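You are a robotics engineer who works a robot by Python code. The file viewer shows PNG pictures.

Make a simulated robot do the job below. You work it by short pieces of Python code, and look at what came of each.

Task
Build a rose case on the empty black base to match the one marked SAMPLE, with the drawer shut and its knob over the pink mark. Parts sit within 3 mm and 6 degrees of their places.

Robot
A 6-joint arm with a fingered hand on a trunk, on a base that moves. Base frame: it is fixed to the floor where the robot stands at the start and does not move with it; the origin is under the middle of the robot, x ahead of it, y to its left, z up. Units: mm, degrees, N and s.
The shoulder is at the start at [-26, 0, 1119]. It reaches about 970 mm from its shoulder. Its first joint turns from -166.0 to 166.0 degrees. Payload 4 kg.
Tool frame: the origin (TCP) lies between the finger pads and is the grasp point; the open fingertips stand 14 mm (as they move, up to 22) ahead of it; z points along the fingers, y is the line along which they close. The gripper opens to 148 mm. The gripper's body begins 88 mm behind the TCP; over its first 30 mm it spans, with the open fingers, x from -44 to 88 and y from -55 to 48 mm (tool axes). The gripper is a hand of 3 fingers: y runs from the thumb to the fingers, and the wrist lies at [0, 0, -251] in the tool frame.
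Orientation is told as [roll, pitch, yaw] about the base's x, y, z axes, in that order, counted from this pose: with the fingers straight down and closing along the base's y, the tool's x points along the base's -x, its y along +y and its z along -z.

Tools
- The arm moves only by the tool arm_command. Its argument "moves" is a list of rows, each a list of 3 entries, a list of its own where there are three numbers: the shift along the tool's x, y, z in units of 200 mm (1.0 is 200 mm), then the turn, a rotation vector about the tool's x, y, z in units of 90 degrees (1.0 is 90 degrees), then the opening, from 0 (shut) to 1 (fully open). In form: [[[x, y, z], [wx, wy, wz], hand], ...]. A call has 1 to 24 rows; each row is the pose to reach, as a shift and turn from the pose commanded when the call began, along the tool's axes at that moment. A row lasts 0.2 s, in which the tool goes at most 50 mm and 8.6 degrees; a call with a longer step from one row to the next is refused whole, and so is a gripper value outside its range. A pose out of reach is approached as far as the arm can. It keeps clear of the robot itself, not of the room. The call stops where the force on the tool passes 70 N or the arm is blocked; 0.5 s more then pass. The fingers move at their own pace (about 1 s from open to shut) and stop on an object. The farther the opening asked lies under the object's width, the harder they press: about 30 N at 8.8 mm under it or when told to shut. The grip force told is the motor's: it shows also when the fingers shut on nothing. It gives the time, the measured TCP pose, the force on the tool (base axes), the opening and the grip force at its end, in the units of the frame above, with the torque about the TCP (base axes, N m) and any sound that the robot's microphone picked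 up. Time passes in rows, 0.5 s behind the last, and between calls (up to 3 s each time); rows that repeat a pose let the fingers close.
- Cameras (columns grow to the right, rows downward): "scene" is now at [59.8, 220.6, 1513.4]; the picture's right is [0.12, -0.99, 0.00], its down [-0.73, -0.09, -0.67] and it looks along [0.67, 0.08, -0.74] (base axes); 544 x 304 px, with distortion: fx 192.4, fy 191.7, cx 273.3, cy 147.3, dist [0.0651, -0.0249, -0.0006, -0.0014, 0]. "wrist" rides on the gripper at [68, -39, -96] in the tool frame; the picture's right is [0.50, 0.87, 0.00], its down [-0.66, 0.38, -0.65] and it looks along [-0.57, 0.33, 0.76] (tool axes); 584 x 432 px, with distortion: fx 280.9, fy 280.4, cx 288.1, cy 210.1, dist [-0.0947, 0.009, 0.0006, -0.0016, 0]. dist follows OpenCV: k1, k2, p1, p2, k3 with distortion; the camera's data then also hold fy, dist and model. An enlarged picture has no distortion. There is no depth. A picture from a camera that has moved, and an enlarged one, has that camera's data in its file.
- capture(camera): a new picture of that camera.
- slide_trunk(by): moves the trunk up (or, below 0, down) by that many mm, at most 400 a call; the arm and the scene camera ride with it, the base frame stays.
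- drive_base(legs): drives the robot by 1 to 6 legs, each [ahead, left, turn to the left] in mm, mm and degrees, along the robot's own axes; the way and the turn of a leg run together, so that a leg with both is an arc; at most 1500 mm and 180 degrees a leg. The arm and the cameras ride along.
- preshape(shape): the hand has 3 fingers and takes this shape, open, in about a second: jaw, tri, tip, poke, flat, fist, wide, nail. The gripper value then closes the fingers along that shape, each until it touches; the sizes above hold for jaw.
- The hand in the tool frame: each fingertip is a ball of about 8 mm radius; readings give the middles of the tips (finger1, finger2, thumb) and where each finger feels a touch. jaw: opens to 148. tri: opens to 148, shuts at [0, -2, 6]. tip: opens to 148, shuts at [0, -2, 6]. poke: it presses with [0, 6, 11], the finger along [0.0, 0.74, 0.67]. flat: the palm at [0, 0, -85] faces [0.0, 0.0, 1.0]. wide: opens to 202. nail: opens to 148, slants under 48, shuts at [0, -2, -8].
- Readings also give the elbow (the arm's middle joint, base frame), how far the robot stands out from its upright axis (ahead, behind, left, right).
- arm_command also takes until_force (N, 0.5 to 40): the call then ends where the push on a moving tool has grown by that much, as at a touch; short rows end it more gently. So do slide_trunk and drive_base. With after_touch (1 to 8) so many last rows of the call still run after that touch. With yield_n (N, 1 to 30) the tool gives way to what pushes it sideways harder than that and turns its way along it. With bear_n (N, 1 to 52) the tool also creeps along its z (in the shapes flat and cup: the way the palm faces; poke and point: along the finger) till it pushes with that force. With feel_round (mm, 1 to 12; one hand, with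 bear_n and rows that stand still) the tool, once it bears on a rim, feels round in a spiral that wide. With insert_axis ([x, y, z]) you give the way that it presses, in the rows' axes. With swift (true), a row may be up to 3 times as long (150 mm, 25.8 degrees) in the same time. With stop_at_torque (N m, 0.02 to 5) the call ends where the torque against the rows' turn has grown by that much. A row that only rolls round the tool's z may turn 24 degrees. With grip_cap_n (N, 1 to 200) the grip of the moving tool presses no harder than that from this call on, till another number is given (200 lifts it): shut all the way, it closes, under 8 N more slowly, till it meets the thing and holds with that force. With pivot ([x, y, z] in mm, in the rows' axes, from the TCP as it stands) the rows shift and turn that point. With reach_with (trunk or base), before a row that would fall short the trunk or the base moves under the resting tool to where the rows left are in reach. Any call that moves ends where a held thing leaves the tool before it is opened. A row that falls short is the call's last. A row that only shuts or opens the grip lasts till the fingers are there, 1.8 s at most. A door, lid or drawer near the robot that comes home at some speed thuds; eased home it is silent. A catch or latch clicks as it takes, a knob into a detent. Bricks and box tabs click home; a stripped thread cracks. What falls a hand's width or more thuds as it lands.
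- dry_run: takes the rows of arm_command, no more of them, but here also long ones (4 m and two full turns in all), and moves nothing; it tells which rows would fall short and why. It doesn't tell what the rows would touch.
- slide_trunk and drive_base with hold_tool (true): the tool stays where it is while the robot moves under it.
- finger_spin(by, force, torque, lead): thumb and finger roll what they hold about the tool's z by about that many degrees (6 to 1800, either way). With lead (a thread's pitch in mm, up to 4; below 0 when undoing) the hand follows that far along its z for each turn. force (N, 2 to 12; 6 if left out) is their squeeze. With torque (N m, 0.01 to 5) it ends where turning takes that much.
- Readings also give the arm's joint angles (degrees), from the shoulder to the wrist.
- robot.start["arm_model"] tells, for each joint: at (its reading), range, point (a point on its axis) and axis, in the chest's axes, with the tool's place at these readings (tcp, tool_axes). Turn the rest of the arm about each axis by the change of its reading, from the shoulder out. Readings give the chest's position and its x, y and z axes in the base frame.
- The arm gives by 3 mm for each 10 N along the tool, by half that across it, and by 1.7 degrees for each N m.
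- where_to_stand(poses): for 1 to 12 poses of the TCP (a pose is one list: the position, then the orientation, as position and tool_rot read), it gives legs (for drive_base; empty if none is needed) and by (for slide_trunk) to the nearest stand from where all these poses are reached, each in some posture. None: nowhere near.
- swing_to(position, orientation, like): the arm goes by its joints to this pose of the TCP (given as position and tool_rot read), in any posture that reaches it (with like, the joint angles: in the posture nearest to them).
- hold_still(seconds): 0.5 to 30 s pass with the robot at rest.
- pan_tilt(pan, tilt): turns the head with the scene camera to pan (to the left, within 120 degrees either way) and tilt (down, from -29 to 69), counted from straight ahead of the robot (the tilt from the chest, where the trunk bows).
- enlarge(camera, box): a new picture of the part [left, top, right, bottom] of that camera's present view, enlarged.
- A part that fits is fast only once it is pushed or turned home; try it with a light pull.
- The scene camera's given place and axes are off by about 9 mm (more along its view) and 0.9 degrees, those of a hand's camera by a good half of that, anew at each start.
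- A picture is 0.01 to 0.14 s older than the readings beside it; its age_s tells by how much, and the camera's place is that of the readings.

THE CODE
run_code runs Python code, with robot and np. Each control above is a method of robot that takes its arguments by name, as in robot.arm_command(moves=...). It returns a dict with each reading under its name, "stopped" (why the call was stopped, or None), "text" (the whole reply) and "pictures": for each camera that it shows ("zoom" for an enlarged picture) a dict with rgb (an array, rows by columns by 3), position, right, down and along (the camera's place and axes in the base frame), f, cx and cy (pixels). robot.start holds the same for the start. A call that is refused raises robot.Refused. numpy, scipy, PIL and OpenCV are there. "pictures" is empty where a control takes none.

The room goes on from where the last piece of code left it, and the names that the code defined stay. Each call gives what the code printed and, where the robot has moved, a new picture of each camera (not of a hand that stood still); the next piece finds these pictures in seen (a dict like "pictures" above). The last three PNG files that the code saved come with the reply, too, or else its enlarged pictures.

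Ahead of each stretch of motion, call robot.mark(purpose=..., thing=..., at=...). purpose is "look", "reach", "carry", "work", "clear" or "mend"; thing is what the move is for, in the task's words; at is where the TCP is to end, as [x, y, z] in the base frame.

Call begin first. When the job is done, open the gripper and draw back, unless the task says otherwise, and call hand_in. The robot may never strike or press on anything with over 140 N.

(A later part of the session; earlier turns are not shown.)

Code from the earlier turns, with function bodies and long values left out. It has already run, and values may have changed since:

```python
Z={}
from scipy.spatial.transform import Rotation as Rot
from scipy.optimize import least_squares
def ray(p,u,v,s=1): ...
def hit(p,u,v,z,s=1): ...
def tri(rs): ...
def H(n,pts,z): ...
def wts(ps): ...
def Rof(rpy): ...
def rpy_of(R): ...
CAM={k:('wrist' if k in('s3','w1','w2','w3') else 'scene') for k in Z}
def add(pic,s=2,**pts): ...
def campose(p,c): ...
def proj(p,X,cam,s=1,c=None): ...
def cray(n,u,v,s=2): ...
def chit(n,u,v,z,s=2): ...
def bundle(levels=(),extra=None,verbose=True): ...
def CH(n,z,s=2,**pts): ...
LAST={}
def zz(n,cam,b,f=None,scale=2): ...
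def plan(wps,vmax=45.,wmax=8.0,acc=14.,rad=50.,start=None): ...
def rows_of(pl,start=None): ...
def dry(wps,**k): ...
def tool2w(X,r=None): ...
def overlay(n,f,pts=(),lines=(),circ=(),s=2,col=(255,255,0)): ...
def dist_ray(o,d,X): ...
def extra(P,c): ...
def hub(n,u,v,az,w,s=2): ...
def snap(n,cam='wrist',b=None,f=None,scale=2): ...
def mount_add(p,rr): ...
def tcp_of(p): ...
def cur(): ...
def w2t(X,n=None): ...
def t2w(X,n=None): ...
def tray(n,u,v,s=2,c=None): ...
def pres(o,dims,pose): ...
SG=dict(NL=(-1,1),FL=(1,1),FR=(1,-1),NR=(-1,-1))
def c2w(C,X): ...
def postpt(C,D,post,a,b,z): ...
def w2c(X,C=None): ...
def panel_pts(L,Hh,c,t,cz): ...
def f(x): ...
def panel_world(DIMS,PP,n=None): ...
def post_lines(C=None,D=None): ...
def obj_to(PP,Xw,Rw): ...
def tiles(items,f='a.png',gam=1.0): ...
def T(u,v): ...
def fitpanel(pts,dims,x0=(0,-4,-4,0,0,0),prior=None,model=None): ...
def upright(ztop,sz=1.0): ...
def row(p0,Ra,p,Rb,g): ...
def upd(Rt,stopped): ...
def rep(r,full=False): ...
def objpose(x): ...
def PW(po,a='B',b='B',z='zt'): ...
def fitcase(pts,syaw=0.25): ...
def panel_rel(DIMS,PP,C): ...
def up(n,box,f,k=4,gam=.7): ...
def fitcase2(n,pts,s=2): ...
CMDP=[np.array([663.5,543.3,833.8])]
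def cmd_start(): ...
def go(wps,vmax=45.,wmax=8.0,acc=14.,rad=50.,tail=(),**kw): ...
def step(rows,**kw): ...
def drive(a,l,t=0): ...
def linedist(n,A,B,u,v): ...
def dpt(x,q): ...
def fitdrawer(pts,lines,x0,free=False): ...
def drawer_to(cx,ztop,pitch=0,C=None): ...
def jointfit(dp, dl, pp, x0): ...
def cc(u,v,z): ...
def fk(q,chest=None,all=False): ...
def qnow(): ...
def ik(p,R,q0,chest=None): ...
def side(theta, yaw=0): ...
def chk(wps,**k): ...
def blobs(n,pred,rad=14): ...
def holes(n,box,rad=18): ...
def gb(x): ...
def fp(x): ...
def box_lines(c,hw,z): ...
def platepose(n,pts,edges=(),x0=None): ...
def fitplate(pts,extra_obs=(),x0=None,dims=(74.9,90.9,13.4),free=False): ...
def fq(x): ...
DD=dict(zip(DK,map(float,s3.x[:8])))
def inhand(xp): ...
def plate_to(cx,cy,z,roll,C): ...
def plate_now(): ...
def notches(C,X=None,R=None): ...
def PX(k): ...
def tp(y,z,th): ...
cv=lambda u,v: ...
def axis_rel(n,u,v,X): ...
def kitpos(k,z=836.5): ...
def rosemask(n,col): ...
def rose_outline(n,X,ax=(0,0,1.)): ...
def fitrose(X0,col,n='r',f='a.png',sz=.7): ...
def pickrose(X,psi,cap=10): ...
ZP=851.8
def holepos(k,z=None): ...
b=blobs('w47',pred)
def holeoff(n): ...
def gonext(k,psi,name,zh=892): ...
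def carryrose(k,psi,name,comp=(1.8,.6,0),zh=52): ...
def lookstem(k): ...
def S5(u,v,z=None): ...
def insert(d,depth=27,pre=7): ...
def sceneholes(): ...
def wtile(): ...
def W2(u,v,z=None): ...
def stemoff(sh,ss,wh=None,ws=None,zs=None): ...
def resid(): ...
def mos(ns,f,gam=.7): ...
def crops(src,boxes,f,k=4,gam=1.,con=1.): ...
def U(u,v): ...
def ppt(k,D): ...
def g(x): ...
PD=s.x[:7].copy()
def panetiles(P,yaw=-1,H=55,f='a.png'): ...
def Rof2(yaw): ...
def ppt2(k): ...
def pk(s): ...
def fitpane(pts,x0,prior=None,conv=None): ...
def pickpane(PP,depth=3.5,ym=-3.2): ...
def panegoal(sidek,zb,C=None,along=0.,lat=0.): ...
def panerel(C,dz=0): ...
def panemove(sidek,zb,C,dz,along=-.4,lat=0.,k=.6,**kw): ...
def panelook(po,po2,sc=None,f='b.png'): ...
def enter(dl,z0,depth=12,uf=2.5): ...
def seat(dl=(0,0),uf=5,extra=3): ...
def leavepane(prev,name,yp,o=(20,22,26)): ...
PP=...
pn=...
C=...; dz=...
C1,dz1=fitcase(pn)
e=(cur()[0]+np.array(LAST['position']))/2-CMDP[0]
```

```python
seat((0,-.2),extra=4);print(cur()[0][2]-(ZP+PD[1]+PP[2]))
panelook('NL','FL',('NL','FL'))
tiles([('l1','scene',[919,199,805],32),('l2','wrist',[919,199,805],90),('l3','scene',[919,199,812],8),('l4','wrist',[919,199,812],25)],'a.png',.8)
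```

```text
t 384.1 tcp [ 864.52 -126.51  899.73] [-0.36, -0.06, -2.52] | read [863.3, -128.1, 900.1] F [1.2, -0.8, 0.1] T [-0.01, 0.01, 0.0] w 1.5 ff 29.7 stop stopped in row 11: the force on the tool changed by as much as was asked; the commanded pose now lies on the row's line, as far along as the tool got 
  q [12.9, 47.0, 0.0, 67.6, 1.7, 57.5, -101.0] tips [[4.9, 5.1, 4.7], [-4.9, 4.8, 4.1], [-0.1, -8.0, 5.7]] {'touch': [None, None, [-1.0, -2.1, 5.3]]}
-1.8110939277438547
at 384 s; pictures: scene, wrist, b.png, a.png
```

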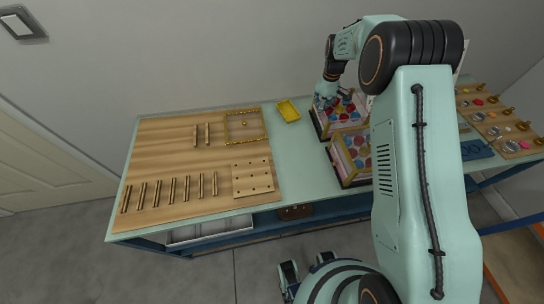

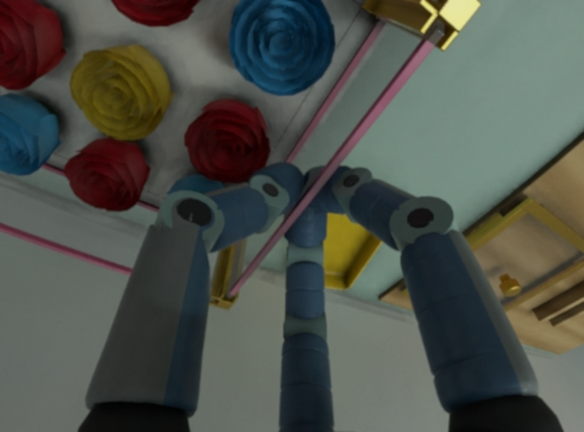

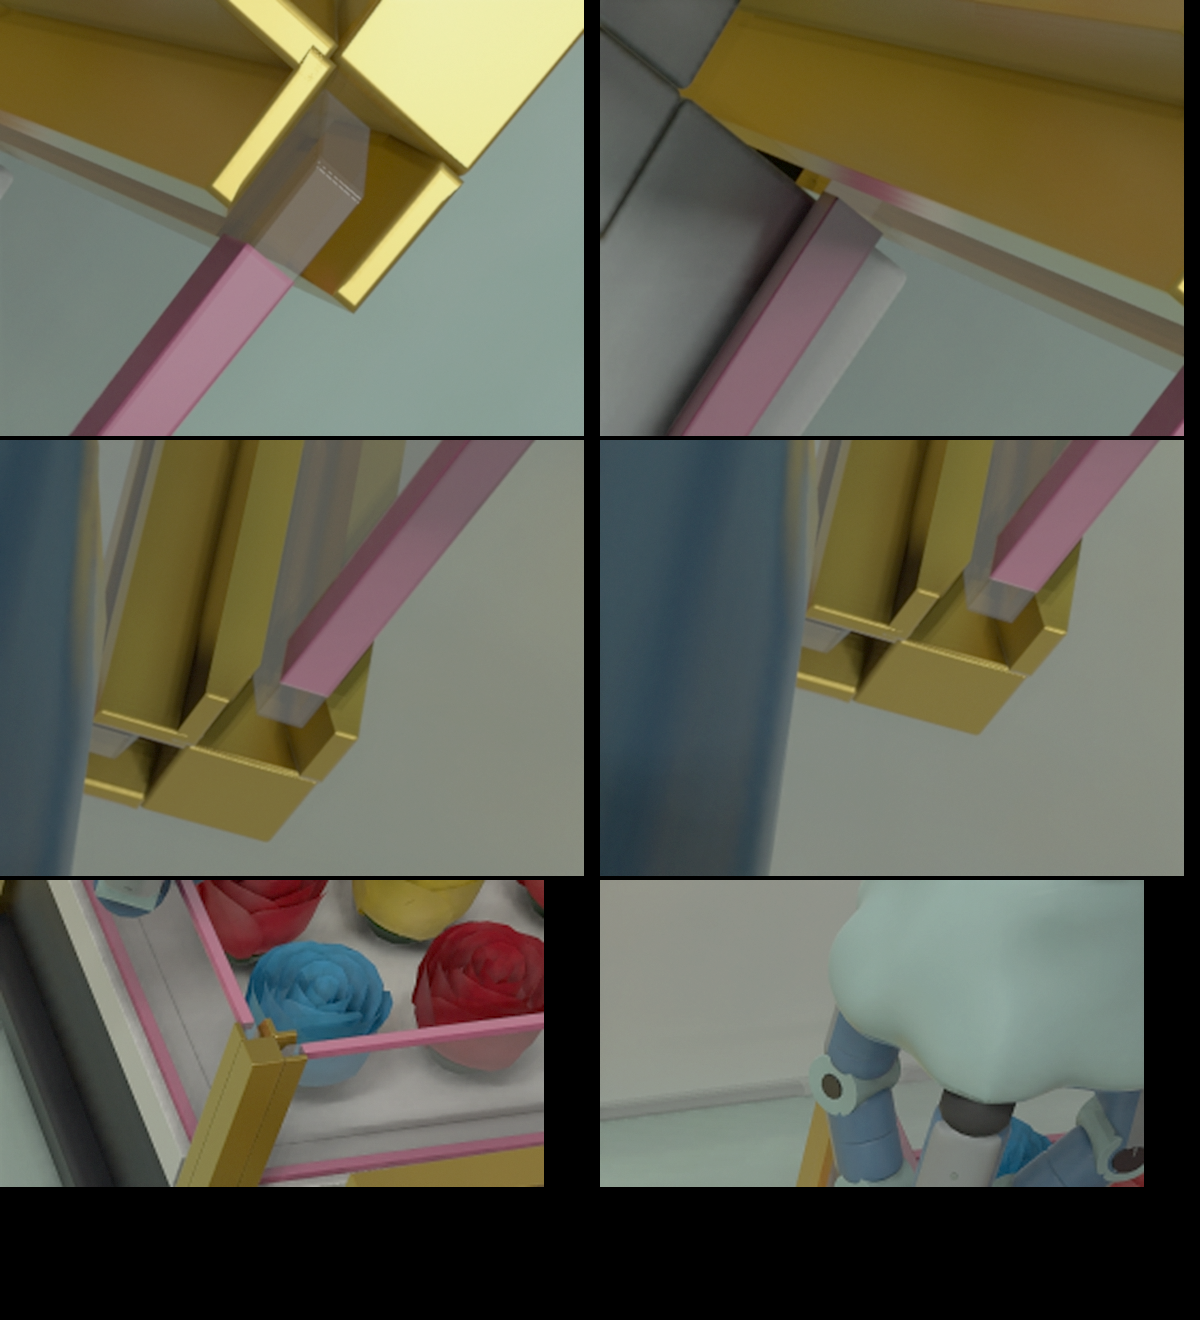

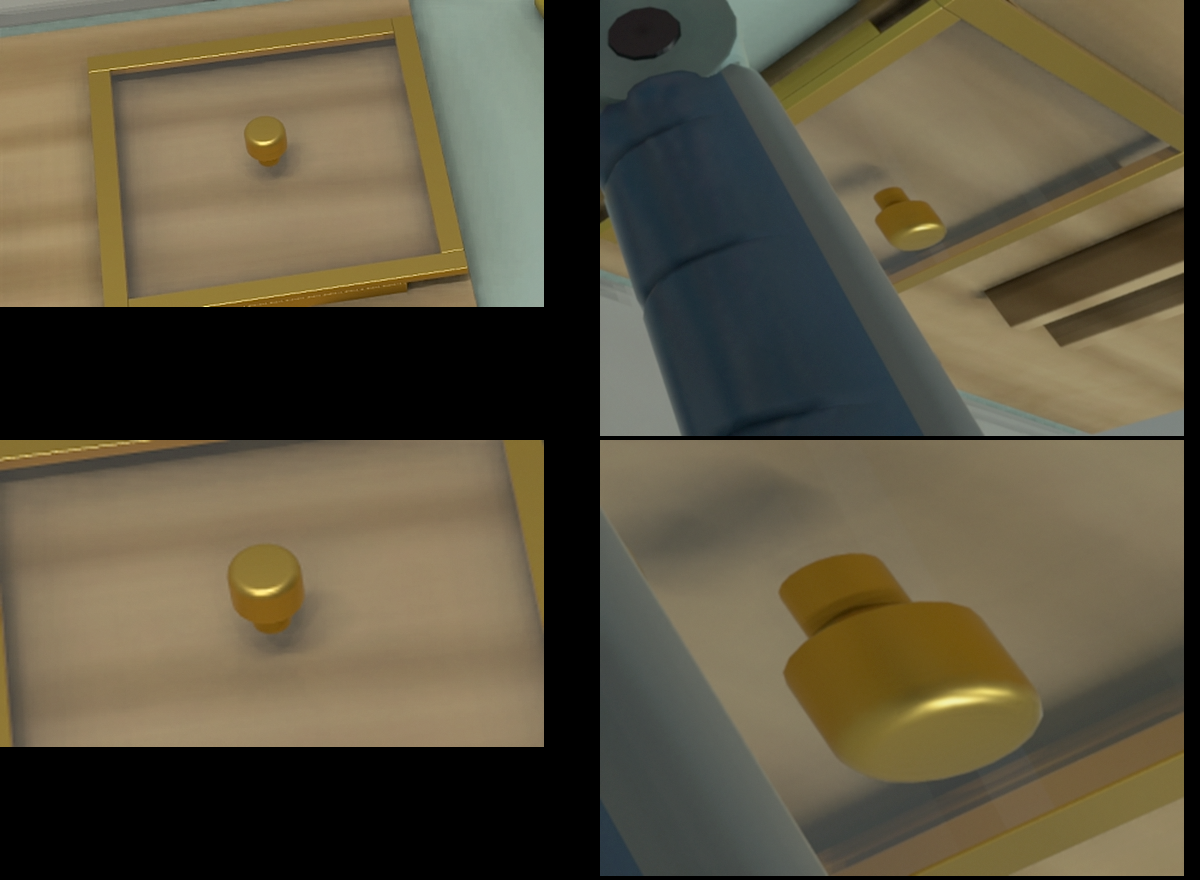

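```python
tiles([('l1','scene',[828,150,797],14),('l2','wrist',[860,108,797],40),('l3','scene',[828,260,797],14),('l4','scene',[640,-131,905],22),('l5','scene',[919,199,805],45),('l6','wrist',[840,270,800],40)],'a.png',.7)
```

```text
at 384 s; pictures: a.png
```

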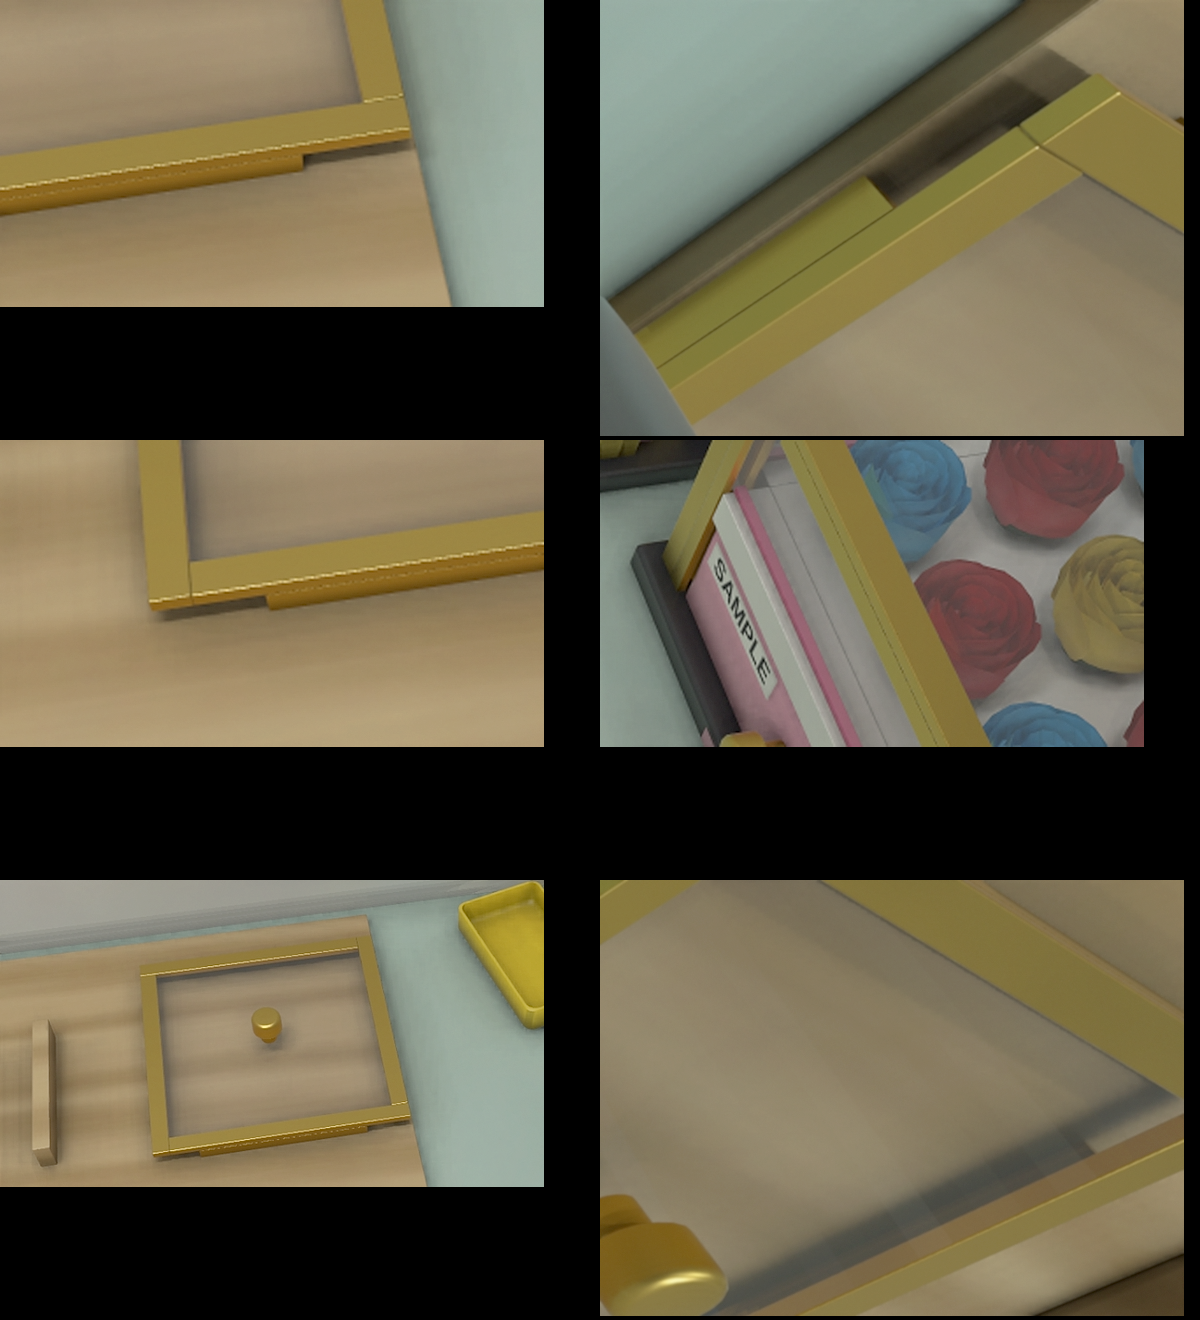

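```python
def R_(u,v): return cray(*T(u,v))
# near right corner: top outer (wrist 1120,94 ; scene 410,128), top inner (wrist 1083,174 ; scene 364,101)
for nm,w,s_ in (('outer top',(1120,94),(410,129)),('inner top',(1083,174),(364,101)),('outer bottom',(1099,73),(411,138))):
    print(nm,tri([R_(*w),R_(*s_)]))
for z in (797.5,799):
    print(z,[chit(*T(*q),z).round(1).tolist() for q in ((410,1113),(153,1152),(140,966),(368,937),(392,1104),(169,1137),(156,974),(357,947))])
print('lip',chit(*T(866,176),788),chit(*T(894,208),794),chit(*T(1099,73),794),chit(*T(1120,94),798),chit(*T(1083,174),798))
base=Z['w47'];p0,R0=cur()
for off in (-45,-30,-15,0,15,30,45):
    Rz=Rof2(off);pts=np.array([[sx*h,sy*h,23] for sx,sy in ((1,1),(-1,1),(-1,-1),(1,-1)) for h in (85,)])@Rz.T
    b=robot.capture(camera='wrist')['pictures']['wrist'] if off==-45 else b
    print(off,proj(b,t2w(pts),'wrist').round().tolist())
```

```text
outer top (array([826.09, 110.05, 801.17]), [0.3, 0.3])
inner top (array([838.32, 121.16, 801.23]), [0.0, 0.0])
outer bottom (array([825.94, 109.78, 796.73]), [0.2, 0.2])
797.5 [[830.7, 109.4, 797.5], [832.7, 293.7, 797.5], [1015.4, 291.1, 797.5], [1011.9, 108.8, 797.5], [841.3, 120.7, 797.5], [843.6, 281.6, 797.5], [1004.2, 279.3, 797.5], [1002.6, 119.4, 797.5]]
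799 [[829.6, 109.6, 799.0], [831.6, 293.5, 799.0], [1013.8, 290.9, 799.0], [1010.4, 109.0, 799.0], [840.2, 120.8, 799.0], [842.4, 281.5, 799.0], [1002.7, 279.1, 799.0], [1001.1, 119.6, 799.0]]
lip [857.99 110.18 788.  ] [858.57 112.51 794.  ] [826.49 113.78 794.  ] [826.84 114.93 798.  ] [839.06 126.04 798.  ]
-45 [[495.0, -91.0], [452.0, 251.0], [216.0, 289.0], [46.0, 54.0]]
-30 [[539.0, -15.0], [414.0, 273.0], [178.0, 274.0], [64.0, -23.0]]
-15 [[552.0, 59.0], [375.0, 289.0], [140.0, 250.0], [114.0, -99.0]]
0 [[543.0, 124.0], [335.0, 298.0], [104.0, 218.0], [200.0, -157.0]]
15 [[520.0, 177.0], [295.0, 301.0], [74.0, 176.0], [309.0, -178.0]]
30 [[488.0, 219.0], [256.0, 298.0], [52.0, 121.0], [415.0, -152.0]]
45 [[452.0, 251.0], [216.0, 289.0], [46.0, 54.0], [495.0, -91.0]]
at 384 s; pictures: none, as the robot has not moved
```

```python
p,R0_=cur()
robot.mark(purpose='clear',thing='clear pane (left side)',at=(p+[0,0,24]).round().tolist())
step([([0,0,0],20),([0,0,6],22),([0,0,24],26)])
robot.mark(purpose='reach',thing='lid',at=[919,201,822])
p=cur()[0]
wps=[(p+[0,0,24],None,None),([892,60,935],[0,0,18],36),([916,190,890],[0,0,32],38),([919,201,852],None,None)]
if chk(wps,rad=35):
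    go(wps,rad=35)
    tiles([('k1','wrist',[919,201,815],45),('k2','wrist',[1004,286,801],35),('k3','wrist',[1002,113,801],35),('k4','scene',[919,201,815],20)],'a.png',.7)
```

```text
t 385.8 tcp [ 863.76 -126.45  926.25] [0.1, -0.05, -0.1] | read [862.8, -127.2, 925.0] F [-0.6, 0.5, -0.5] T [0.02, 0.01, 0.0] w 27.5 ff 0.0 stop None 
  q [12.8, 44.8, 0.0, 67.6, 1.6, 59.8, -100.9] tips [[18.0, 10.7, 6.2], [-18.1, 11.0, 6.1], [0.1, -20.5, 5.0]] {}
11 rows; min [ -15.65   42.91   38.73   -2.65   61.28 -103.75] max [  12.84   65.12   67.32    1.75   68.83 -100.5 ] end [ -15.65   65.12   38.73   -2.65   68.38 -102.85] err 0.0 maxstep [4.13 5.03 7.45 0.68 2.5  1.37]
t 388.5 tcp [919.6  199.19 854.66] [-0.07, 0.19, 31.95] | read [919.7, 200.9, 853.7] F [1.3, 0.3, 0.7] T [-0.03, 0.01, -0.04] w 36.9 ff 0.0 stop None 
  q [-15.5, 65.3, 0.0, 38.0, -2.8, 69.2, -102.9] tips [[22.8, 12.7, 6.3], [-23.0, 13.1, 5.6], [-0.6, -26.6, 6.1]] {}
  err [ 0.6  -1.81  2.66]
at 388 s; pictures: scene, wrist, a.png
```

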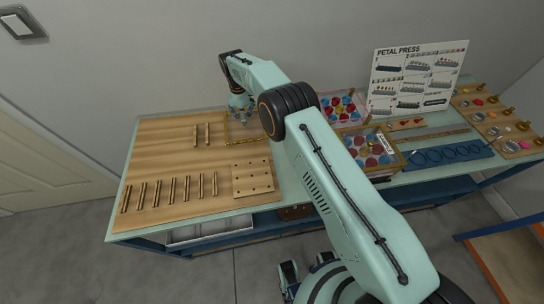

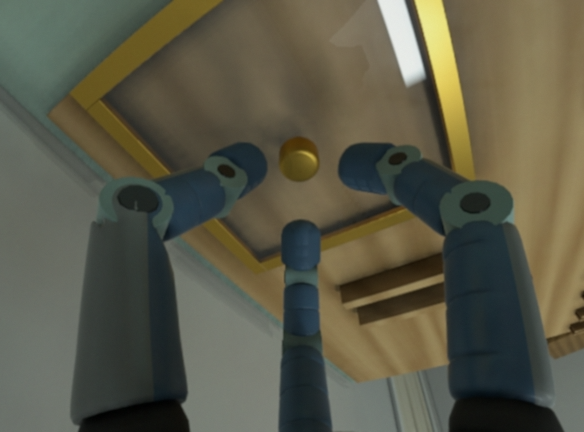

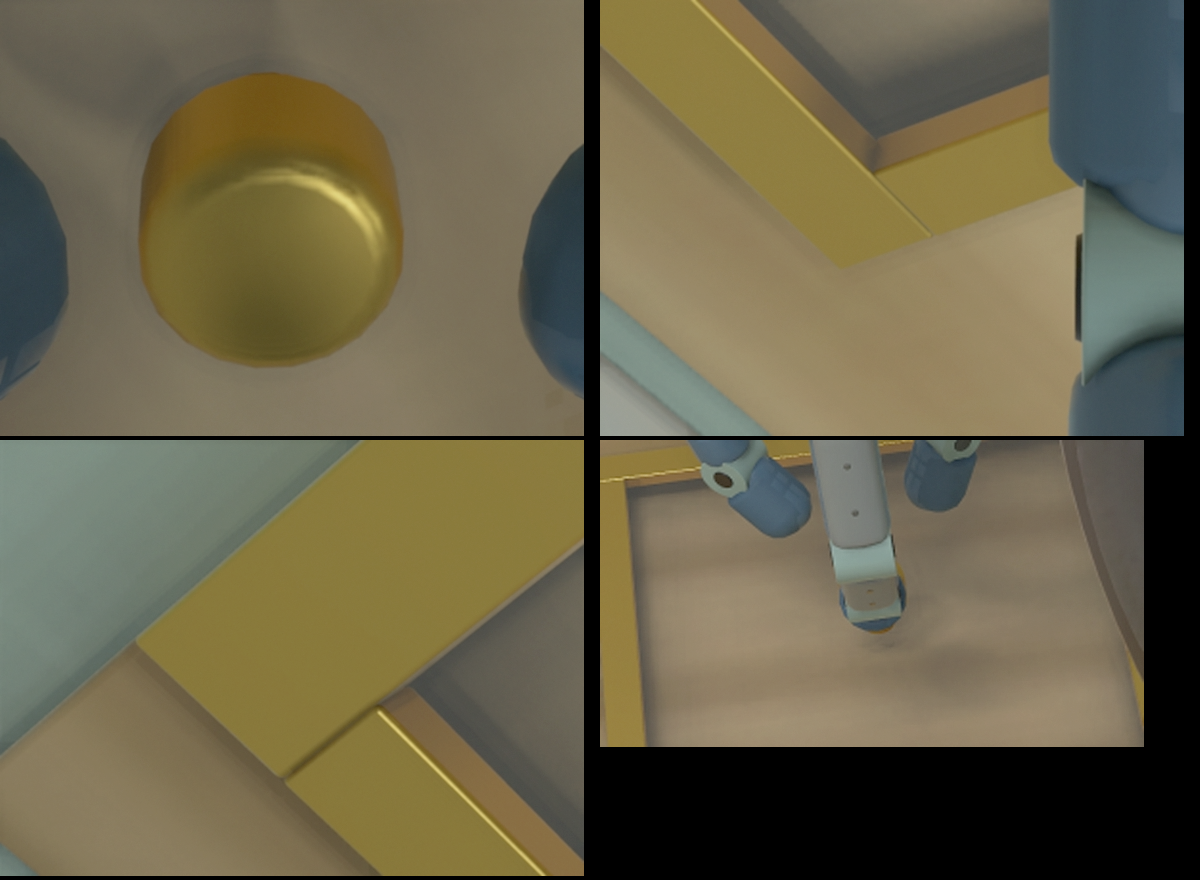

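```python
def lpt(k,D):
    po,a,b=k[:3];sx,sy=SG[po];h={'o':D[0],'i':D[1]};return np.array([sx*h[a],sy*h[b],0 if len(k)<4 else -k[3]])
lp={('FL','o','o'):(843,268),('FL','i','i'):(875,173),('FL','i','o'):(933,237),('FR','o','o'):(136,640),('FR','i','i'):(378,707),('FR','o','i'):(285,779)}
O=[(k,T(*uv)) for k,uv in lp.items()]
def g(x):
    r=[(proj(Z[n],Rof2(x[3])@lpt(k,x[4:])+x[:3],'wrist',2)[0]-[u,v])/3 for k,(n,u,v) in O]
    return np.r_[np.concatenate(r),(x[2]-800.5)/1.5,(x[4]-90.8)/.5]
s=least_squares(g,[919,201,801,-1,91,80]);print(s.x,np.sqrt(np.mean(s.fun**2)),np.sqrt(np.diag(np.linalg.inv(s.jac.T@s.jac))))
LID=s.x.copy()
for z in (816,818,820,822,824): 
    a,b=chit(*T(140,245),z),chit(*T(403,245),z);print(z,chit(*T(271,257),z),np.linalg.norm(a-b))
print([chit(*T(270,72),z) for z in (806,808,810)])
```

```text
[919.41 198.47 803.28  -0.83  91.3   79.58] 1.2320435767291393 [0.19 0.35 0.72 0.05 0.44 0.39]
816 [921.9  202.75 816.  ] 22.664081506124695
818 [921.34 201.65 818.  ] 22.32695518357207
820 [920.78 200.54 820.  ] 21.989828861019237
822 [920.22 199.44 822.  ] 21.6527025384666
824 [919.66 198.33 824.  ] 21.315576215913875
[array([915.78, 192.02, 806.  ]), array([915.34, 191.14, 808.  ]), array([914.91, 190.26, 810.  ])]
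at 388 s; pictures: none, as the robot has not moved
```

```python
R=Rof([0,0,32]);pg=np.array([LID[0],LID[1]+.3,822.5])
go([(pg+[0,0,14],R,36),(pg,R,35)],vmax=14,acc=7,rad=6,tail=[0],grip_cap_n=30)
def lidtiles(f='a.png',extra=()):
    c=cur()[0]+[0,0,-20]
    tiles([('k2','wrist',c+[84,84,0],35),('k3','wrist',c+[83,-86,0],40)]+list(extra),f,.7)
lidtiles()
```

```text
t 391.3 tcp [919.95 197.85 821.76] [-0.04, 0.11, 31.88] | read [920.7, 198.1, 820.9] F [0.8, 0.5, -0.2] T [0.0, 0.01, 0.02] w 17.6 ff 23.7 stop None 
  q [-15.3, 68.4, 0.0, 37.0, -2.8, 67.0, -103.0] tips [[13.2, 7.2, 4.6], [-14.6, 7.5, 5.0], [0.2, -14.9, 4.9]] {'touch': [[8.3, 5.1, 5.6], [-11.1, 6.6, 5.4], [0.3, -9.6, 5.3]]}
  err [ 0.54 -0.91 -0.74]
at 391 s; pictures: scene, wrist, a.png
```

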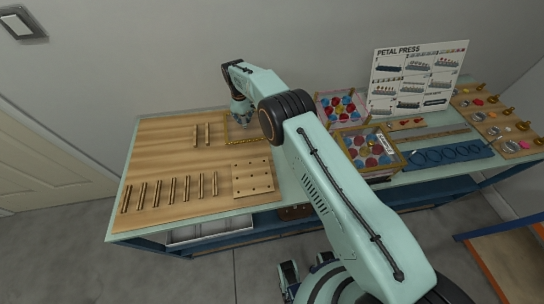

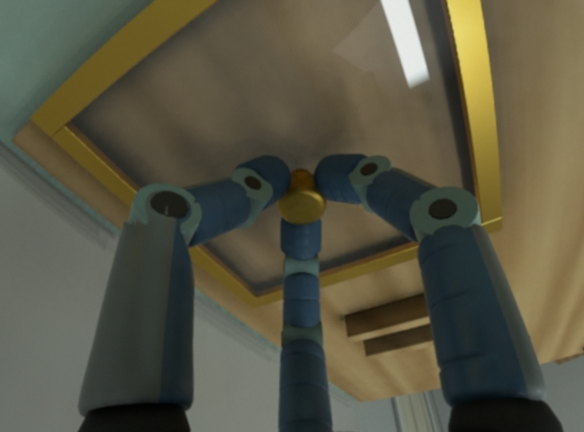

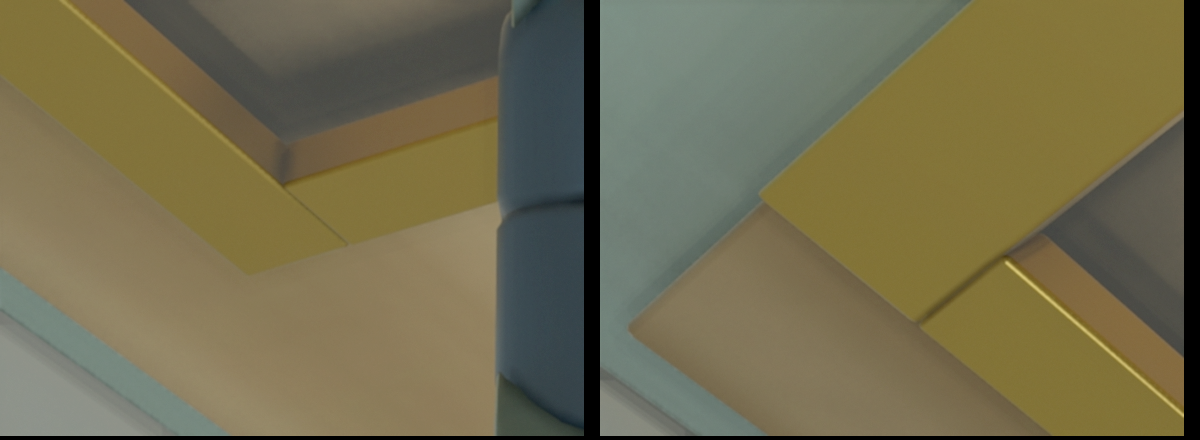

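```python
LD=np.array([91.,79.5])
def fitlid(lp,x0=None,level=None):
    O=[(k,T(*uv)) for k,uv in lp.items()];p,R=cur()
    def g(x):
        Rw=Rot.from_euler('xyz',x[3:6],degrees=True).as_matrix()
        r=np.concatenate([(proj(Z[n],Rw@lpt(k,LD)+x[:3],CAM[n],2)[0]-[u,v])/3 for k,(n,u,v) in O])
        return np.r_[r,x[3]/level,x[4]/level] if level else r
    s=least_squares(g,np.r_[p+[0,0,-19],0,0,-1] if x0 is None else x0,loss='soft_l1');print('lid',s.x,'rms',np.sqrt(np.mean(s.fun**2)).round(2),'sd',np.sqrt(np.diag(np.linalg.inv(s.jac.T@s.jac))))
    Rw=Rot.from_euler('xyz',s.x[3:6],degrees=True).as_matrix()
    return s.x,(R.T@(s.x[:3]-p),R.T@Rw)
LW,LT=fitlid({('FL','o','o'):(248,275),('FL','i','i'):(285,185),('FL','i','o'):(347,245),('FR','o','o'):(759,194),('FR','i','i'):(1005,257),('FR','o','i'):(917,323)},level=.15)
print(LT[0])
def lidgoal(ztop,C):
    Rw=Rof2(C[2]);Rt=Rw@LT[1].T;return np.array([C[0],C[1],ztop])-Rt@LT[0],Rt
CB=np.array([861.6,-215.3,-2.05])
pg,Rg=lidgoal(DD['zt']+4.5+14,CB);print(pg,rpy_of(Rg))
p=cur()[0]
wps=[(p+[0,0,45],None,None),([905,130,950],None,None),([880,-40,966],None,None),(pg+[1,14,18],Rg,None),(pg,None,None)]
if chk(wps,rad=35,vmax=34,acc=8):
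    robot.mark(purpose='carry',thing='lid',at=(pg-[0,0,14]).round().tolist())
    go(wps,rad=35,vmax=34,acc=8)
```

```text
lid [919.51 198.53 803.19  -0.27  -0.01  -1.51] rms 1.06 sd [0.35 0.45 0.41 0.24 0.15 0.25]
[ 0.03  0.94 18.56]
[ 862.04 -216.07  945.02] [ 0.19 -0.02 31.34]
19 rows; min [ -15.39   42.4    37.9    -2.71   64.54 -140.45] max [  20.74   67.34   64.98    3.02   69.03 -102.97] end [  20.74   48.01   58.35    3.02   66.07 -140.45] err 0.0 maxstep [3.02 4.15 4.34 0.53 1.35 3.14]
t 395.5 tcp [ 860.89 -217.8   946.24] [0.21, 0.1, 31.42] | read [860.7, -216.3, 944.5] F [0.5, -1.0, -1.6] T [0.0, 0.0, 0.02] w 17.9 ff 30.0 stop None 
  q [20.9, 48.2, 0.0, 57.9, 2.9, 66.4, -140.6] tips [[12.1, 7.5, 6.1], [-14.6, 7.5, 5.0], [-0.8, -14.4, 5.7]] {'touch': [[8.2, 6.3, 5.2], [-11.8, 6.9, 4.8], [0.1, -9.6, 5.1]]}
  err [-1.14 -1.73  1.22]
at 395 s; pictures: scene, wrist
```

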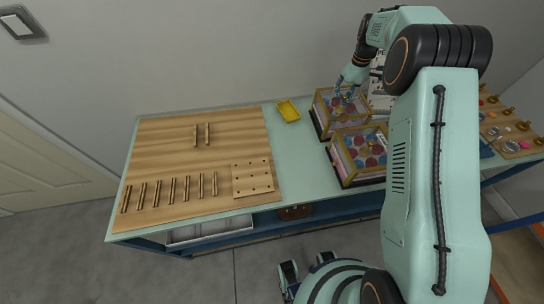

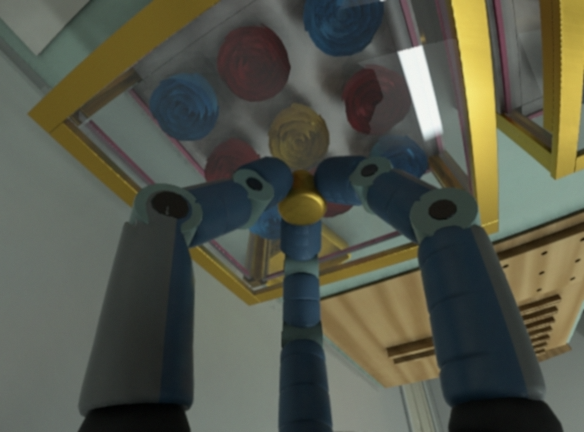

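```python
def lidlook(f='a.png',up=0):
    c=cur()[0]+[0,0,-20]
    tiles([('k2','wrist',c+[84,80,-4],35),('k3','wrist',c+[80,-84,-4],45),('k4','wrist',c+[-84,88,0],35),('s1','scene',PW('NL','0','0')+[0,0,up],10),('s2','scene',PW('NR','0','0')+[0,0,up],10),('s3','scene',PW('FL','0','0')+[0,0,up],10)],f,.7)
lidlook(up=8)
```

```text
at 395 s; pictures: a.png
```

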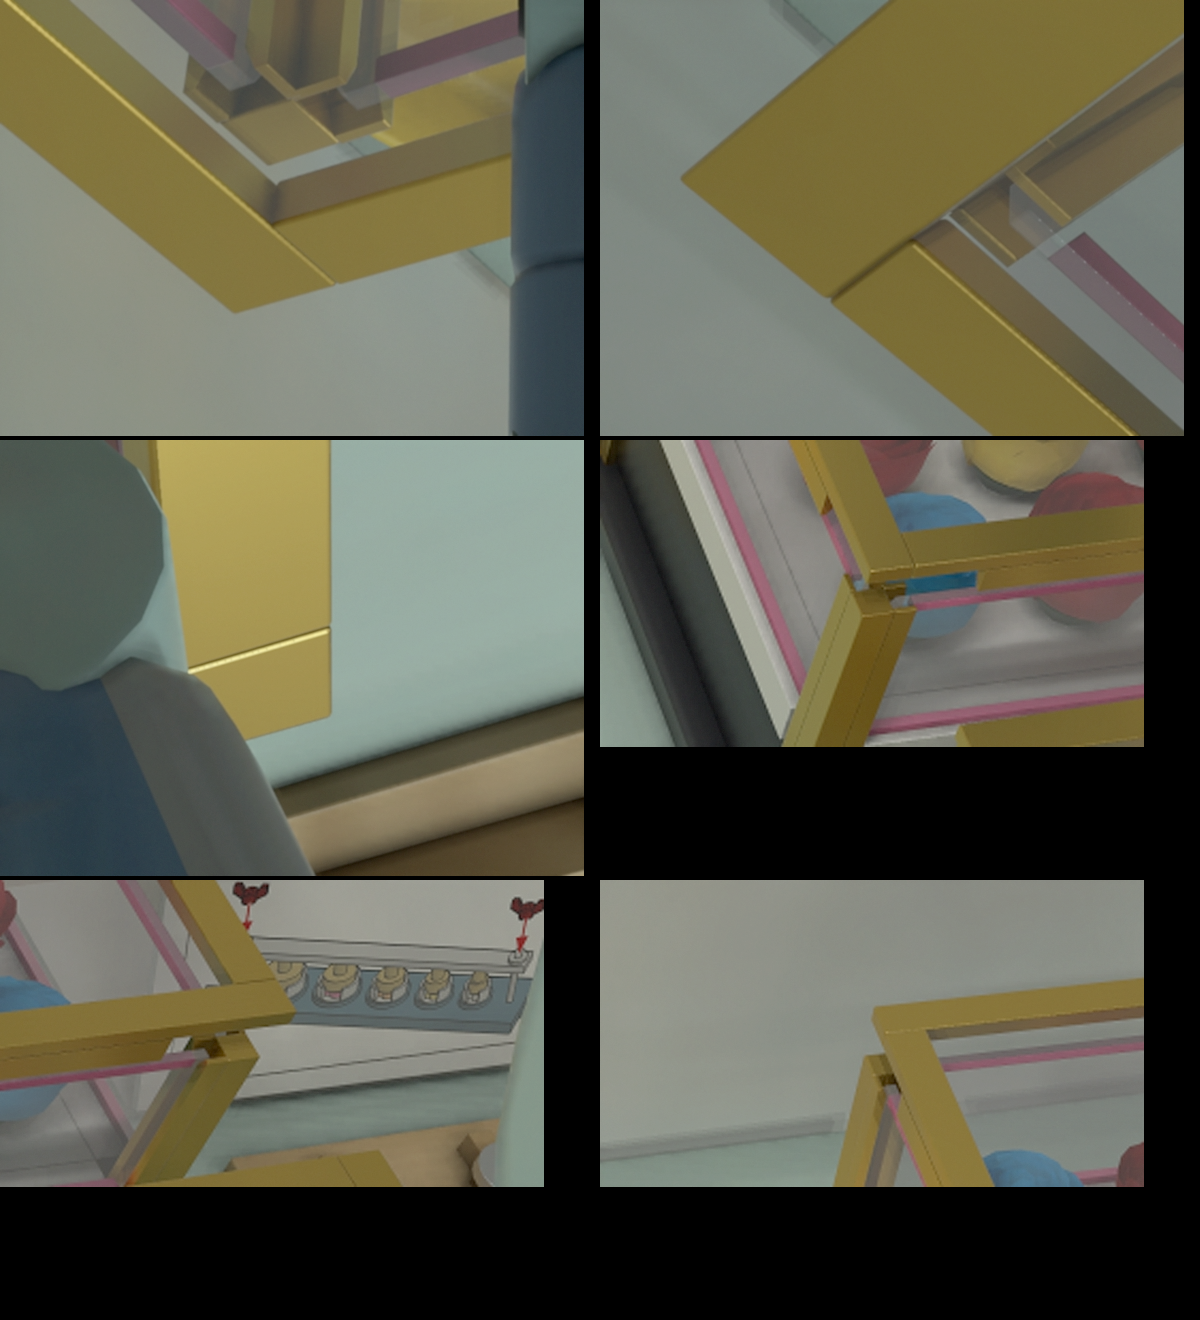

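```python
def fitboth(lp,pp):
    OL=[(k[:3],T(*uv)) for k,uv in lp];OP=[(k,T(*uv)) for k,uv in pp];p,R=cur()
    def g(x):
        Rw=Rot.from_euler('xyz',x[3:6],degrees=True).as_matrix();C=x[6:9];r=[]
        for (k,(n,u,v)),isl in [(o,1) for o in OL]+[(o,0) for o in OP]:
            X=Rw@lpt(k,x[13:15])+x[:3] if isl else postpt(C,DD,*k,'zt')+[0,0,x[9]]
            if CAM[n]=='scene': X=X+x[10:13]
            r+=list((proj(Z[n],X,CAM[n],2)[0]-[u,v])/3)
        return np.r_[r,x[9]/1.5,x[10:13]/3,(x[13]-90.8)/.3,(x[14]-79.4)/.5]
    s=least_squares(g,np.r_[p+[0,0,-19],0,0,-2,CB,0,0,0,0,91,79.5],loss='soft_l1');x=s.x
    print('lid',x[:6],'case',x[6:10],'scene',x[10:13],'dims',x[13:],'rms',np.sqrt(np.mean(s.fun**2)).round(2))
    cov=np.linalg.inv(s.jac.T@s.jac);A=np.zeros((4,15));A[0,0]=A[1,1]=A[2,2]=A[3,5]=1;A[0,6]=A[1,7]=A[2,9]=A[3,8]=-1
    rel=A@x-[0,0,DD['zt'],0];print('lid - case: x,y,top over posts,yaw',rel,'sd',np.sqrt(np.diag(A@cov@A.T)),'tilt',x[3:5]);return rel,x
rel,x=fitboth([(('FL','o','o'),(234,313)),(('FL','i','i'),(270,224)),(('FL','i','o'),(336,285)),(('FR','o','o'),(680,179)),(('FR','i','i'),(912,241)),(('FR','o','i'),(831,299)),(('NL','o','o'),(331,717)),(('NL','o','i'),(331,628)),
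 (('NL','o','o'),(871,572)),(('NR','o','o'),(295,1012)),(('FL','o','o'),(874,1009))],
 [(('FL','B','B'),(293,97)),(('FL','0','0'),(271,165)),(('FL','0','W'),(185,93)),(('FL','W','0'),(393,126)),(('FL','I','W'),(255,63)),(('FL','W','I'),(348,78)),(('FR','I','W'),(1072,218)),(('FR','0','W'),(1008,266)),(('FR','0','B'),(951,213)),(('FR','B','B'),(1008,172)),
 (('NL','0','0'),(861,616)),(('NR','0','0'),(258,1055)),(('FL','0','0'),(866,1056))])
e=resid()
```

```text
lid [ 861.02 -216.8   927.02   -0.75    0.63   -2.96] case [ 861.45 -216.84   -2.05    0.84] scene [-0.19  2.01 -1.26] dims [91.73 79.91] rms 1.76
lid - case: x,y,top over posts,yaw [-0.44  0.04 18.23 -0.91] sd [0.26 0.19 0.3  0.1 ] tilt [-0.75  0.63]
residual [-1.24 -0.98  0.35]
at 395 s; pictures: none, as the robot has not moved
```

```python
def lidmove(rel,x,zt_,k=.6,**kw):
    w=np.array([-x[3],-x[4],-rel[3]]);sh=np.cross(np.radians(w),[0,0,-19])
    d=np.array([-rel[0],-rel[1],zt_-rel[2]])-sh+k*e;print('d',d,'w',w)
    return step([(d*[.7,.7,.4],None,w*.6),(d,None,w)],**kw)
lidmove(rel,x,12.)
lidlook(up=5)
```

```text
d [-0.51 -0.87 -6.02] w [ 0.75 -0.63  0.91]
t 396.2 tcp [ 861.97 -219.39  939.08] [0.47, -0.62, 32.28] | read [862.8, -217.9, 940.0] F [0.7, 1.1, -2.0] T [-0.01, 0.0, 0.02] w 17.9 ff 30.3 stop None 
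  q [21.2, 48.5, 0.0, 58.4, 3.8, 65.5, -142.2] tips [[12.1, 7.5, 6.1], [-14.6, 7.5, 5.0], [-0.8, -14.4, 5.7]] {'touch': [[8.4, 5.4, 4.8], [-11.1, 5.7, 5.0], [0.1, -9.8, 5.4]]}
at 396 s; pictures: scene, wrist, a.png
```

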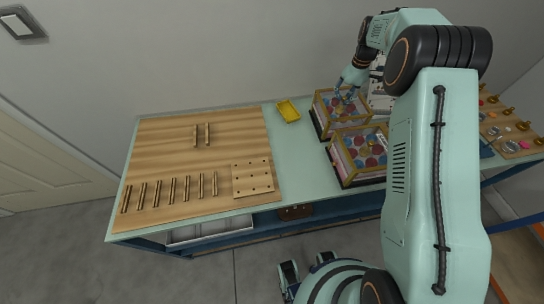

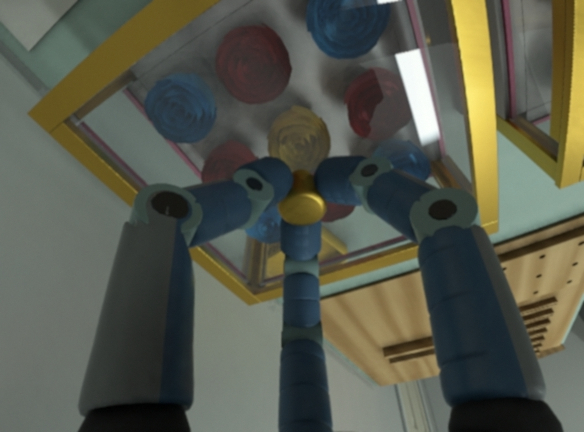

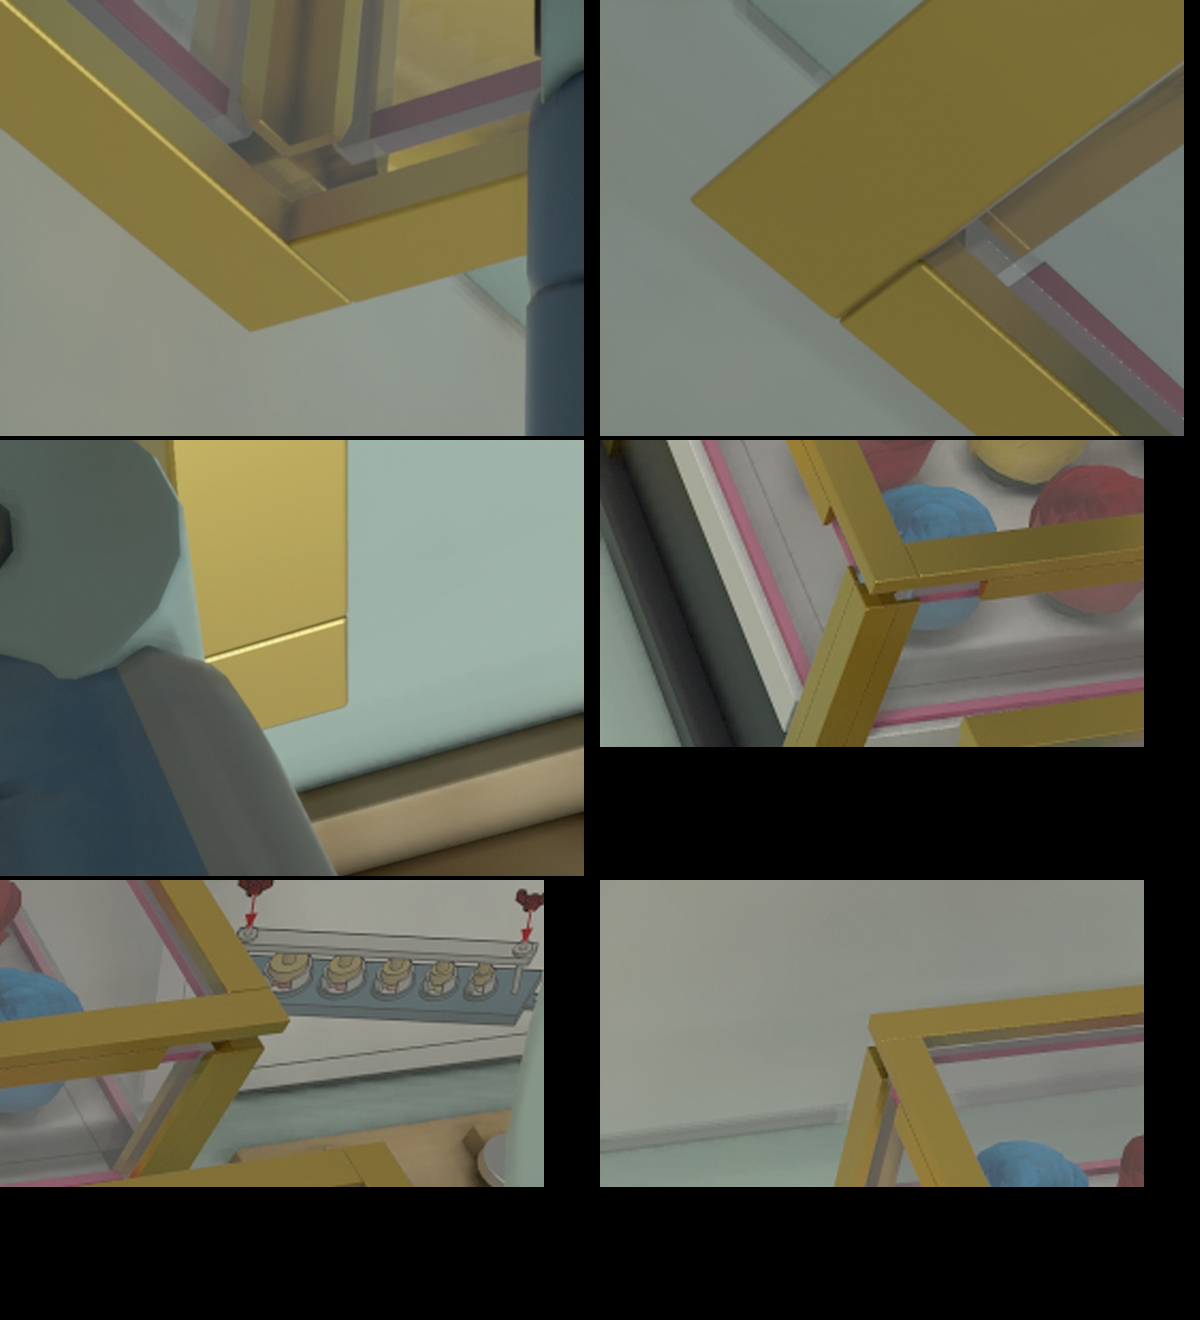

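```python
rel,x=fitboth([(('FL','o','o'),(250,331)),(('FL','i','i'),(286,242)),(('FL','i','o'),(352,303)),(('FR','o','o'),(690,199)),(('FR','i','i'),(920,261)),(('FR','o','i'),(840,319)),(('NL','o','o'),(348,707)),(('NL','o','i'),(347,617)),
 (('NL','o','o'),(876,584)),(('NR','o','o'),(290,1021)),(('FL','o','o'),(870,1016))],
 [(('FL','B','B'),(286,157)),(('FL','I','W'),(254,120)),(('FL','W','I'),(338,138)),(('FR','I','W'),(1030,247)),
 (('NL','0','0'),(865,608)),(('NR','0','0'),(264,1046)),(('FL','0','0'),(868,1048))])
e=resid()
```

```text
lid [ 862.27 -218.4   920.     -0.07    0.24   -2.09] case [ 862.57 -218.55   -2.12    0.39] scene [-2.37  4.33  0.32] dims [91.62 79.8 ] rms 1.25
lid - case: x,y,top over posts,yaw [-0.3   0.15 11.66  0.03] sd [0.29 0.21 0.32 0.12] tilt [-0.07  0.24]
residual [ 1.23 -1.15  0.15]
at 396 s; pictures: none, as the robot has not moved
```

```python
d=np.array([.5,-.35,0]);w=[.05,-.2,0]
step([(d+[0,0,-z],None,w) for z in (2,4,6,7.5,9,10.5)],until_force=4.5)
lidlook(up=2)
```

```text
t 398.1 tcp [ 861.94 -216.91  933.44] [0.6, -1.25, 32.19] | read [861.4, -217.1, 931.3] F [-1.0, 0.5, -0.1] T [-0.01, -0.03, 0.0] w 17.4 ff 30.3 stop stopped in row 6: the force on the tool changed by as much as was asked; the commanded pose now lies on the row's line, as far along as the tool got 
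  q [21.2, 48.8, 0.0, 59.0, 4.3, 64.2, -142.5] tips [[12.1, 7.5, 6.1], [-14.6, 7.5, 5.0], [-0.8, -14.4, 5.7]] {'touch': [[8.6, 5.6, 5.1], [-10.8, 5.7, 5.3], [-0.4, -10.2, 4.8]]}
at 398 s; pictures: scene, wrist, a.png
```

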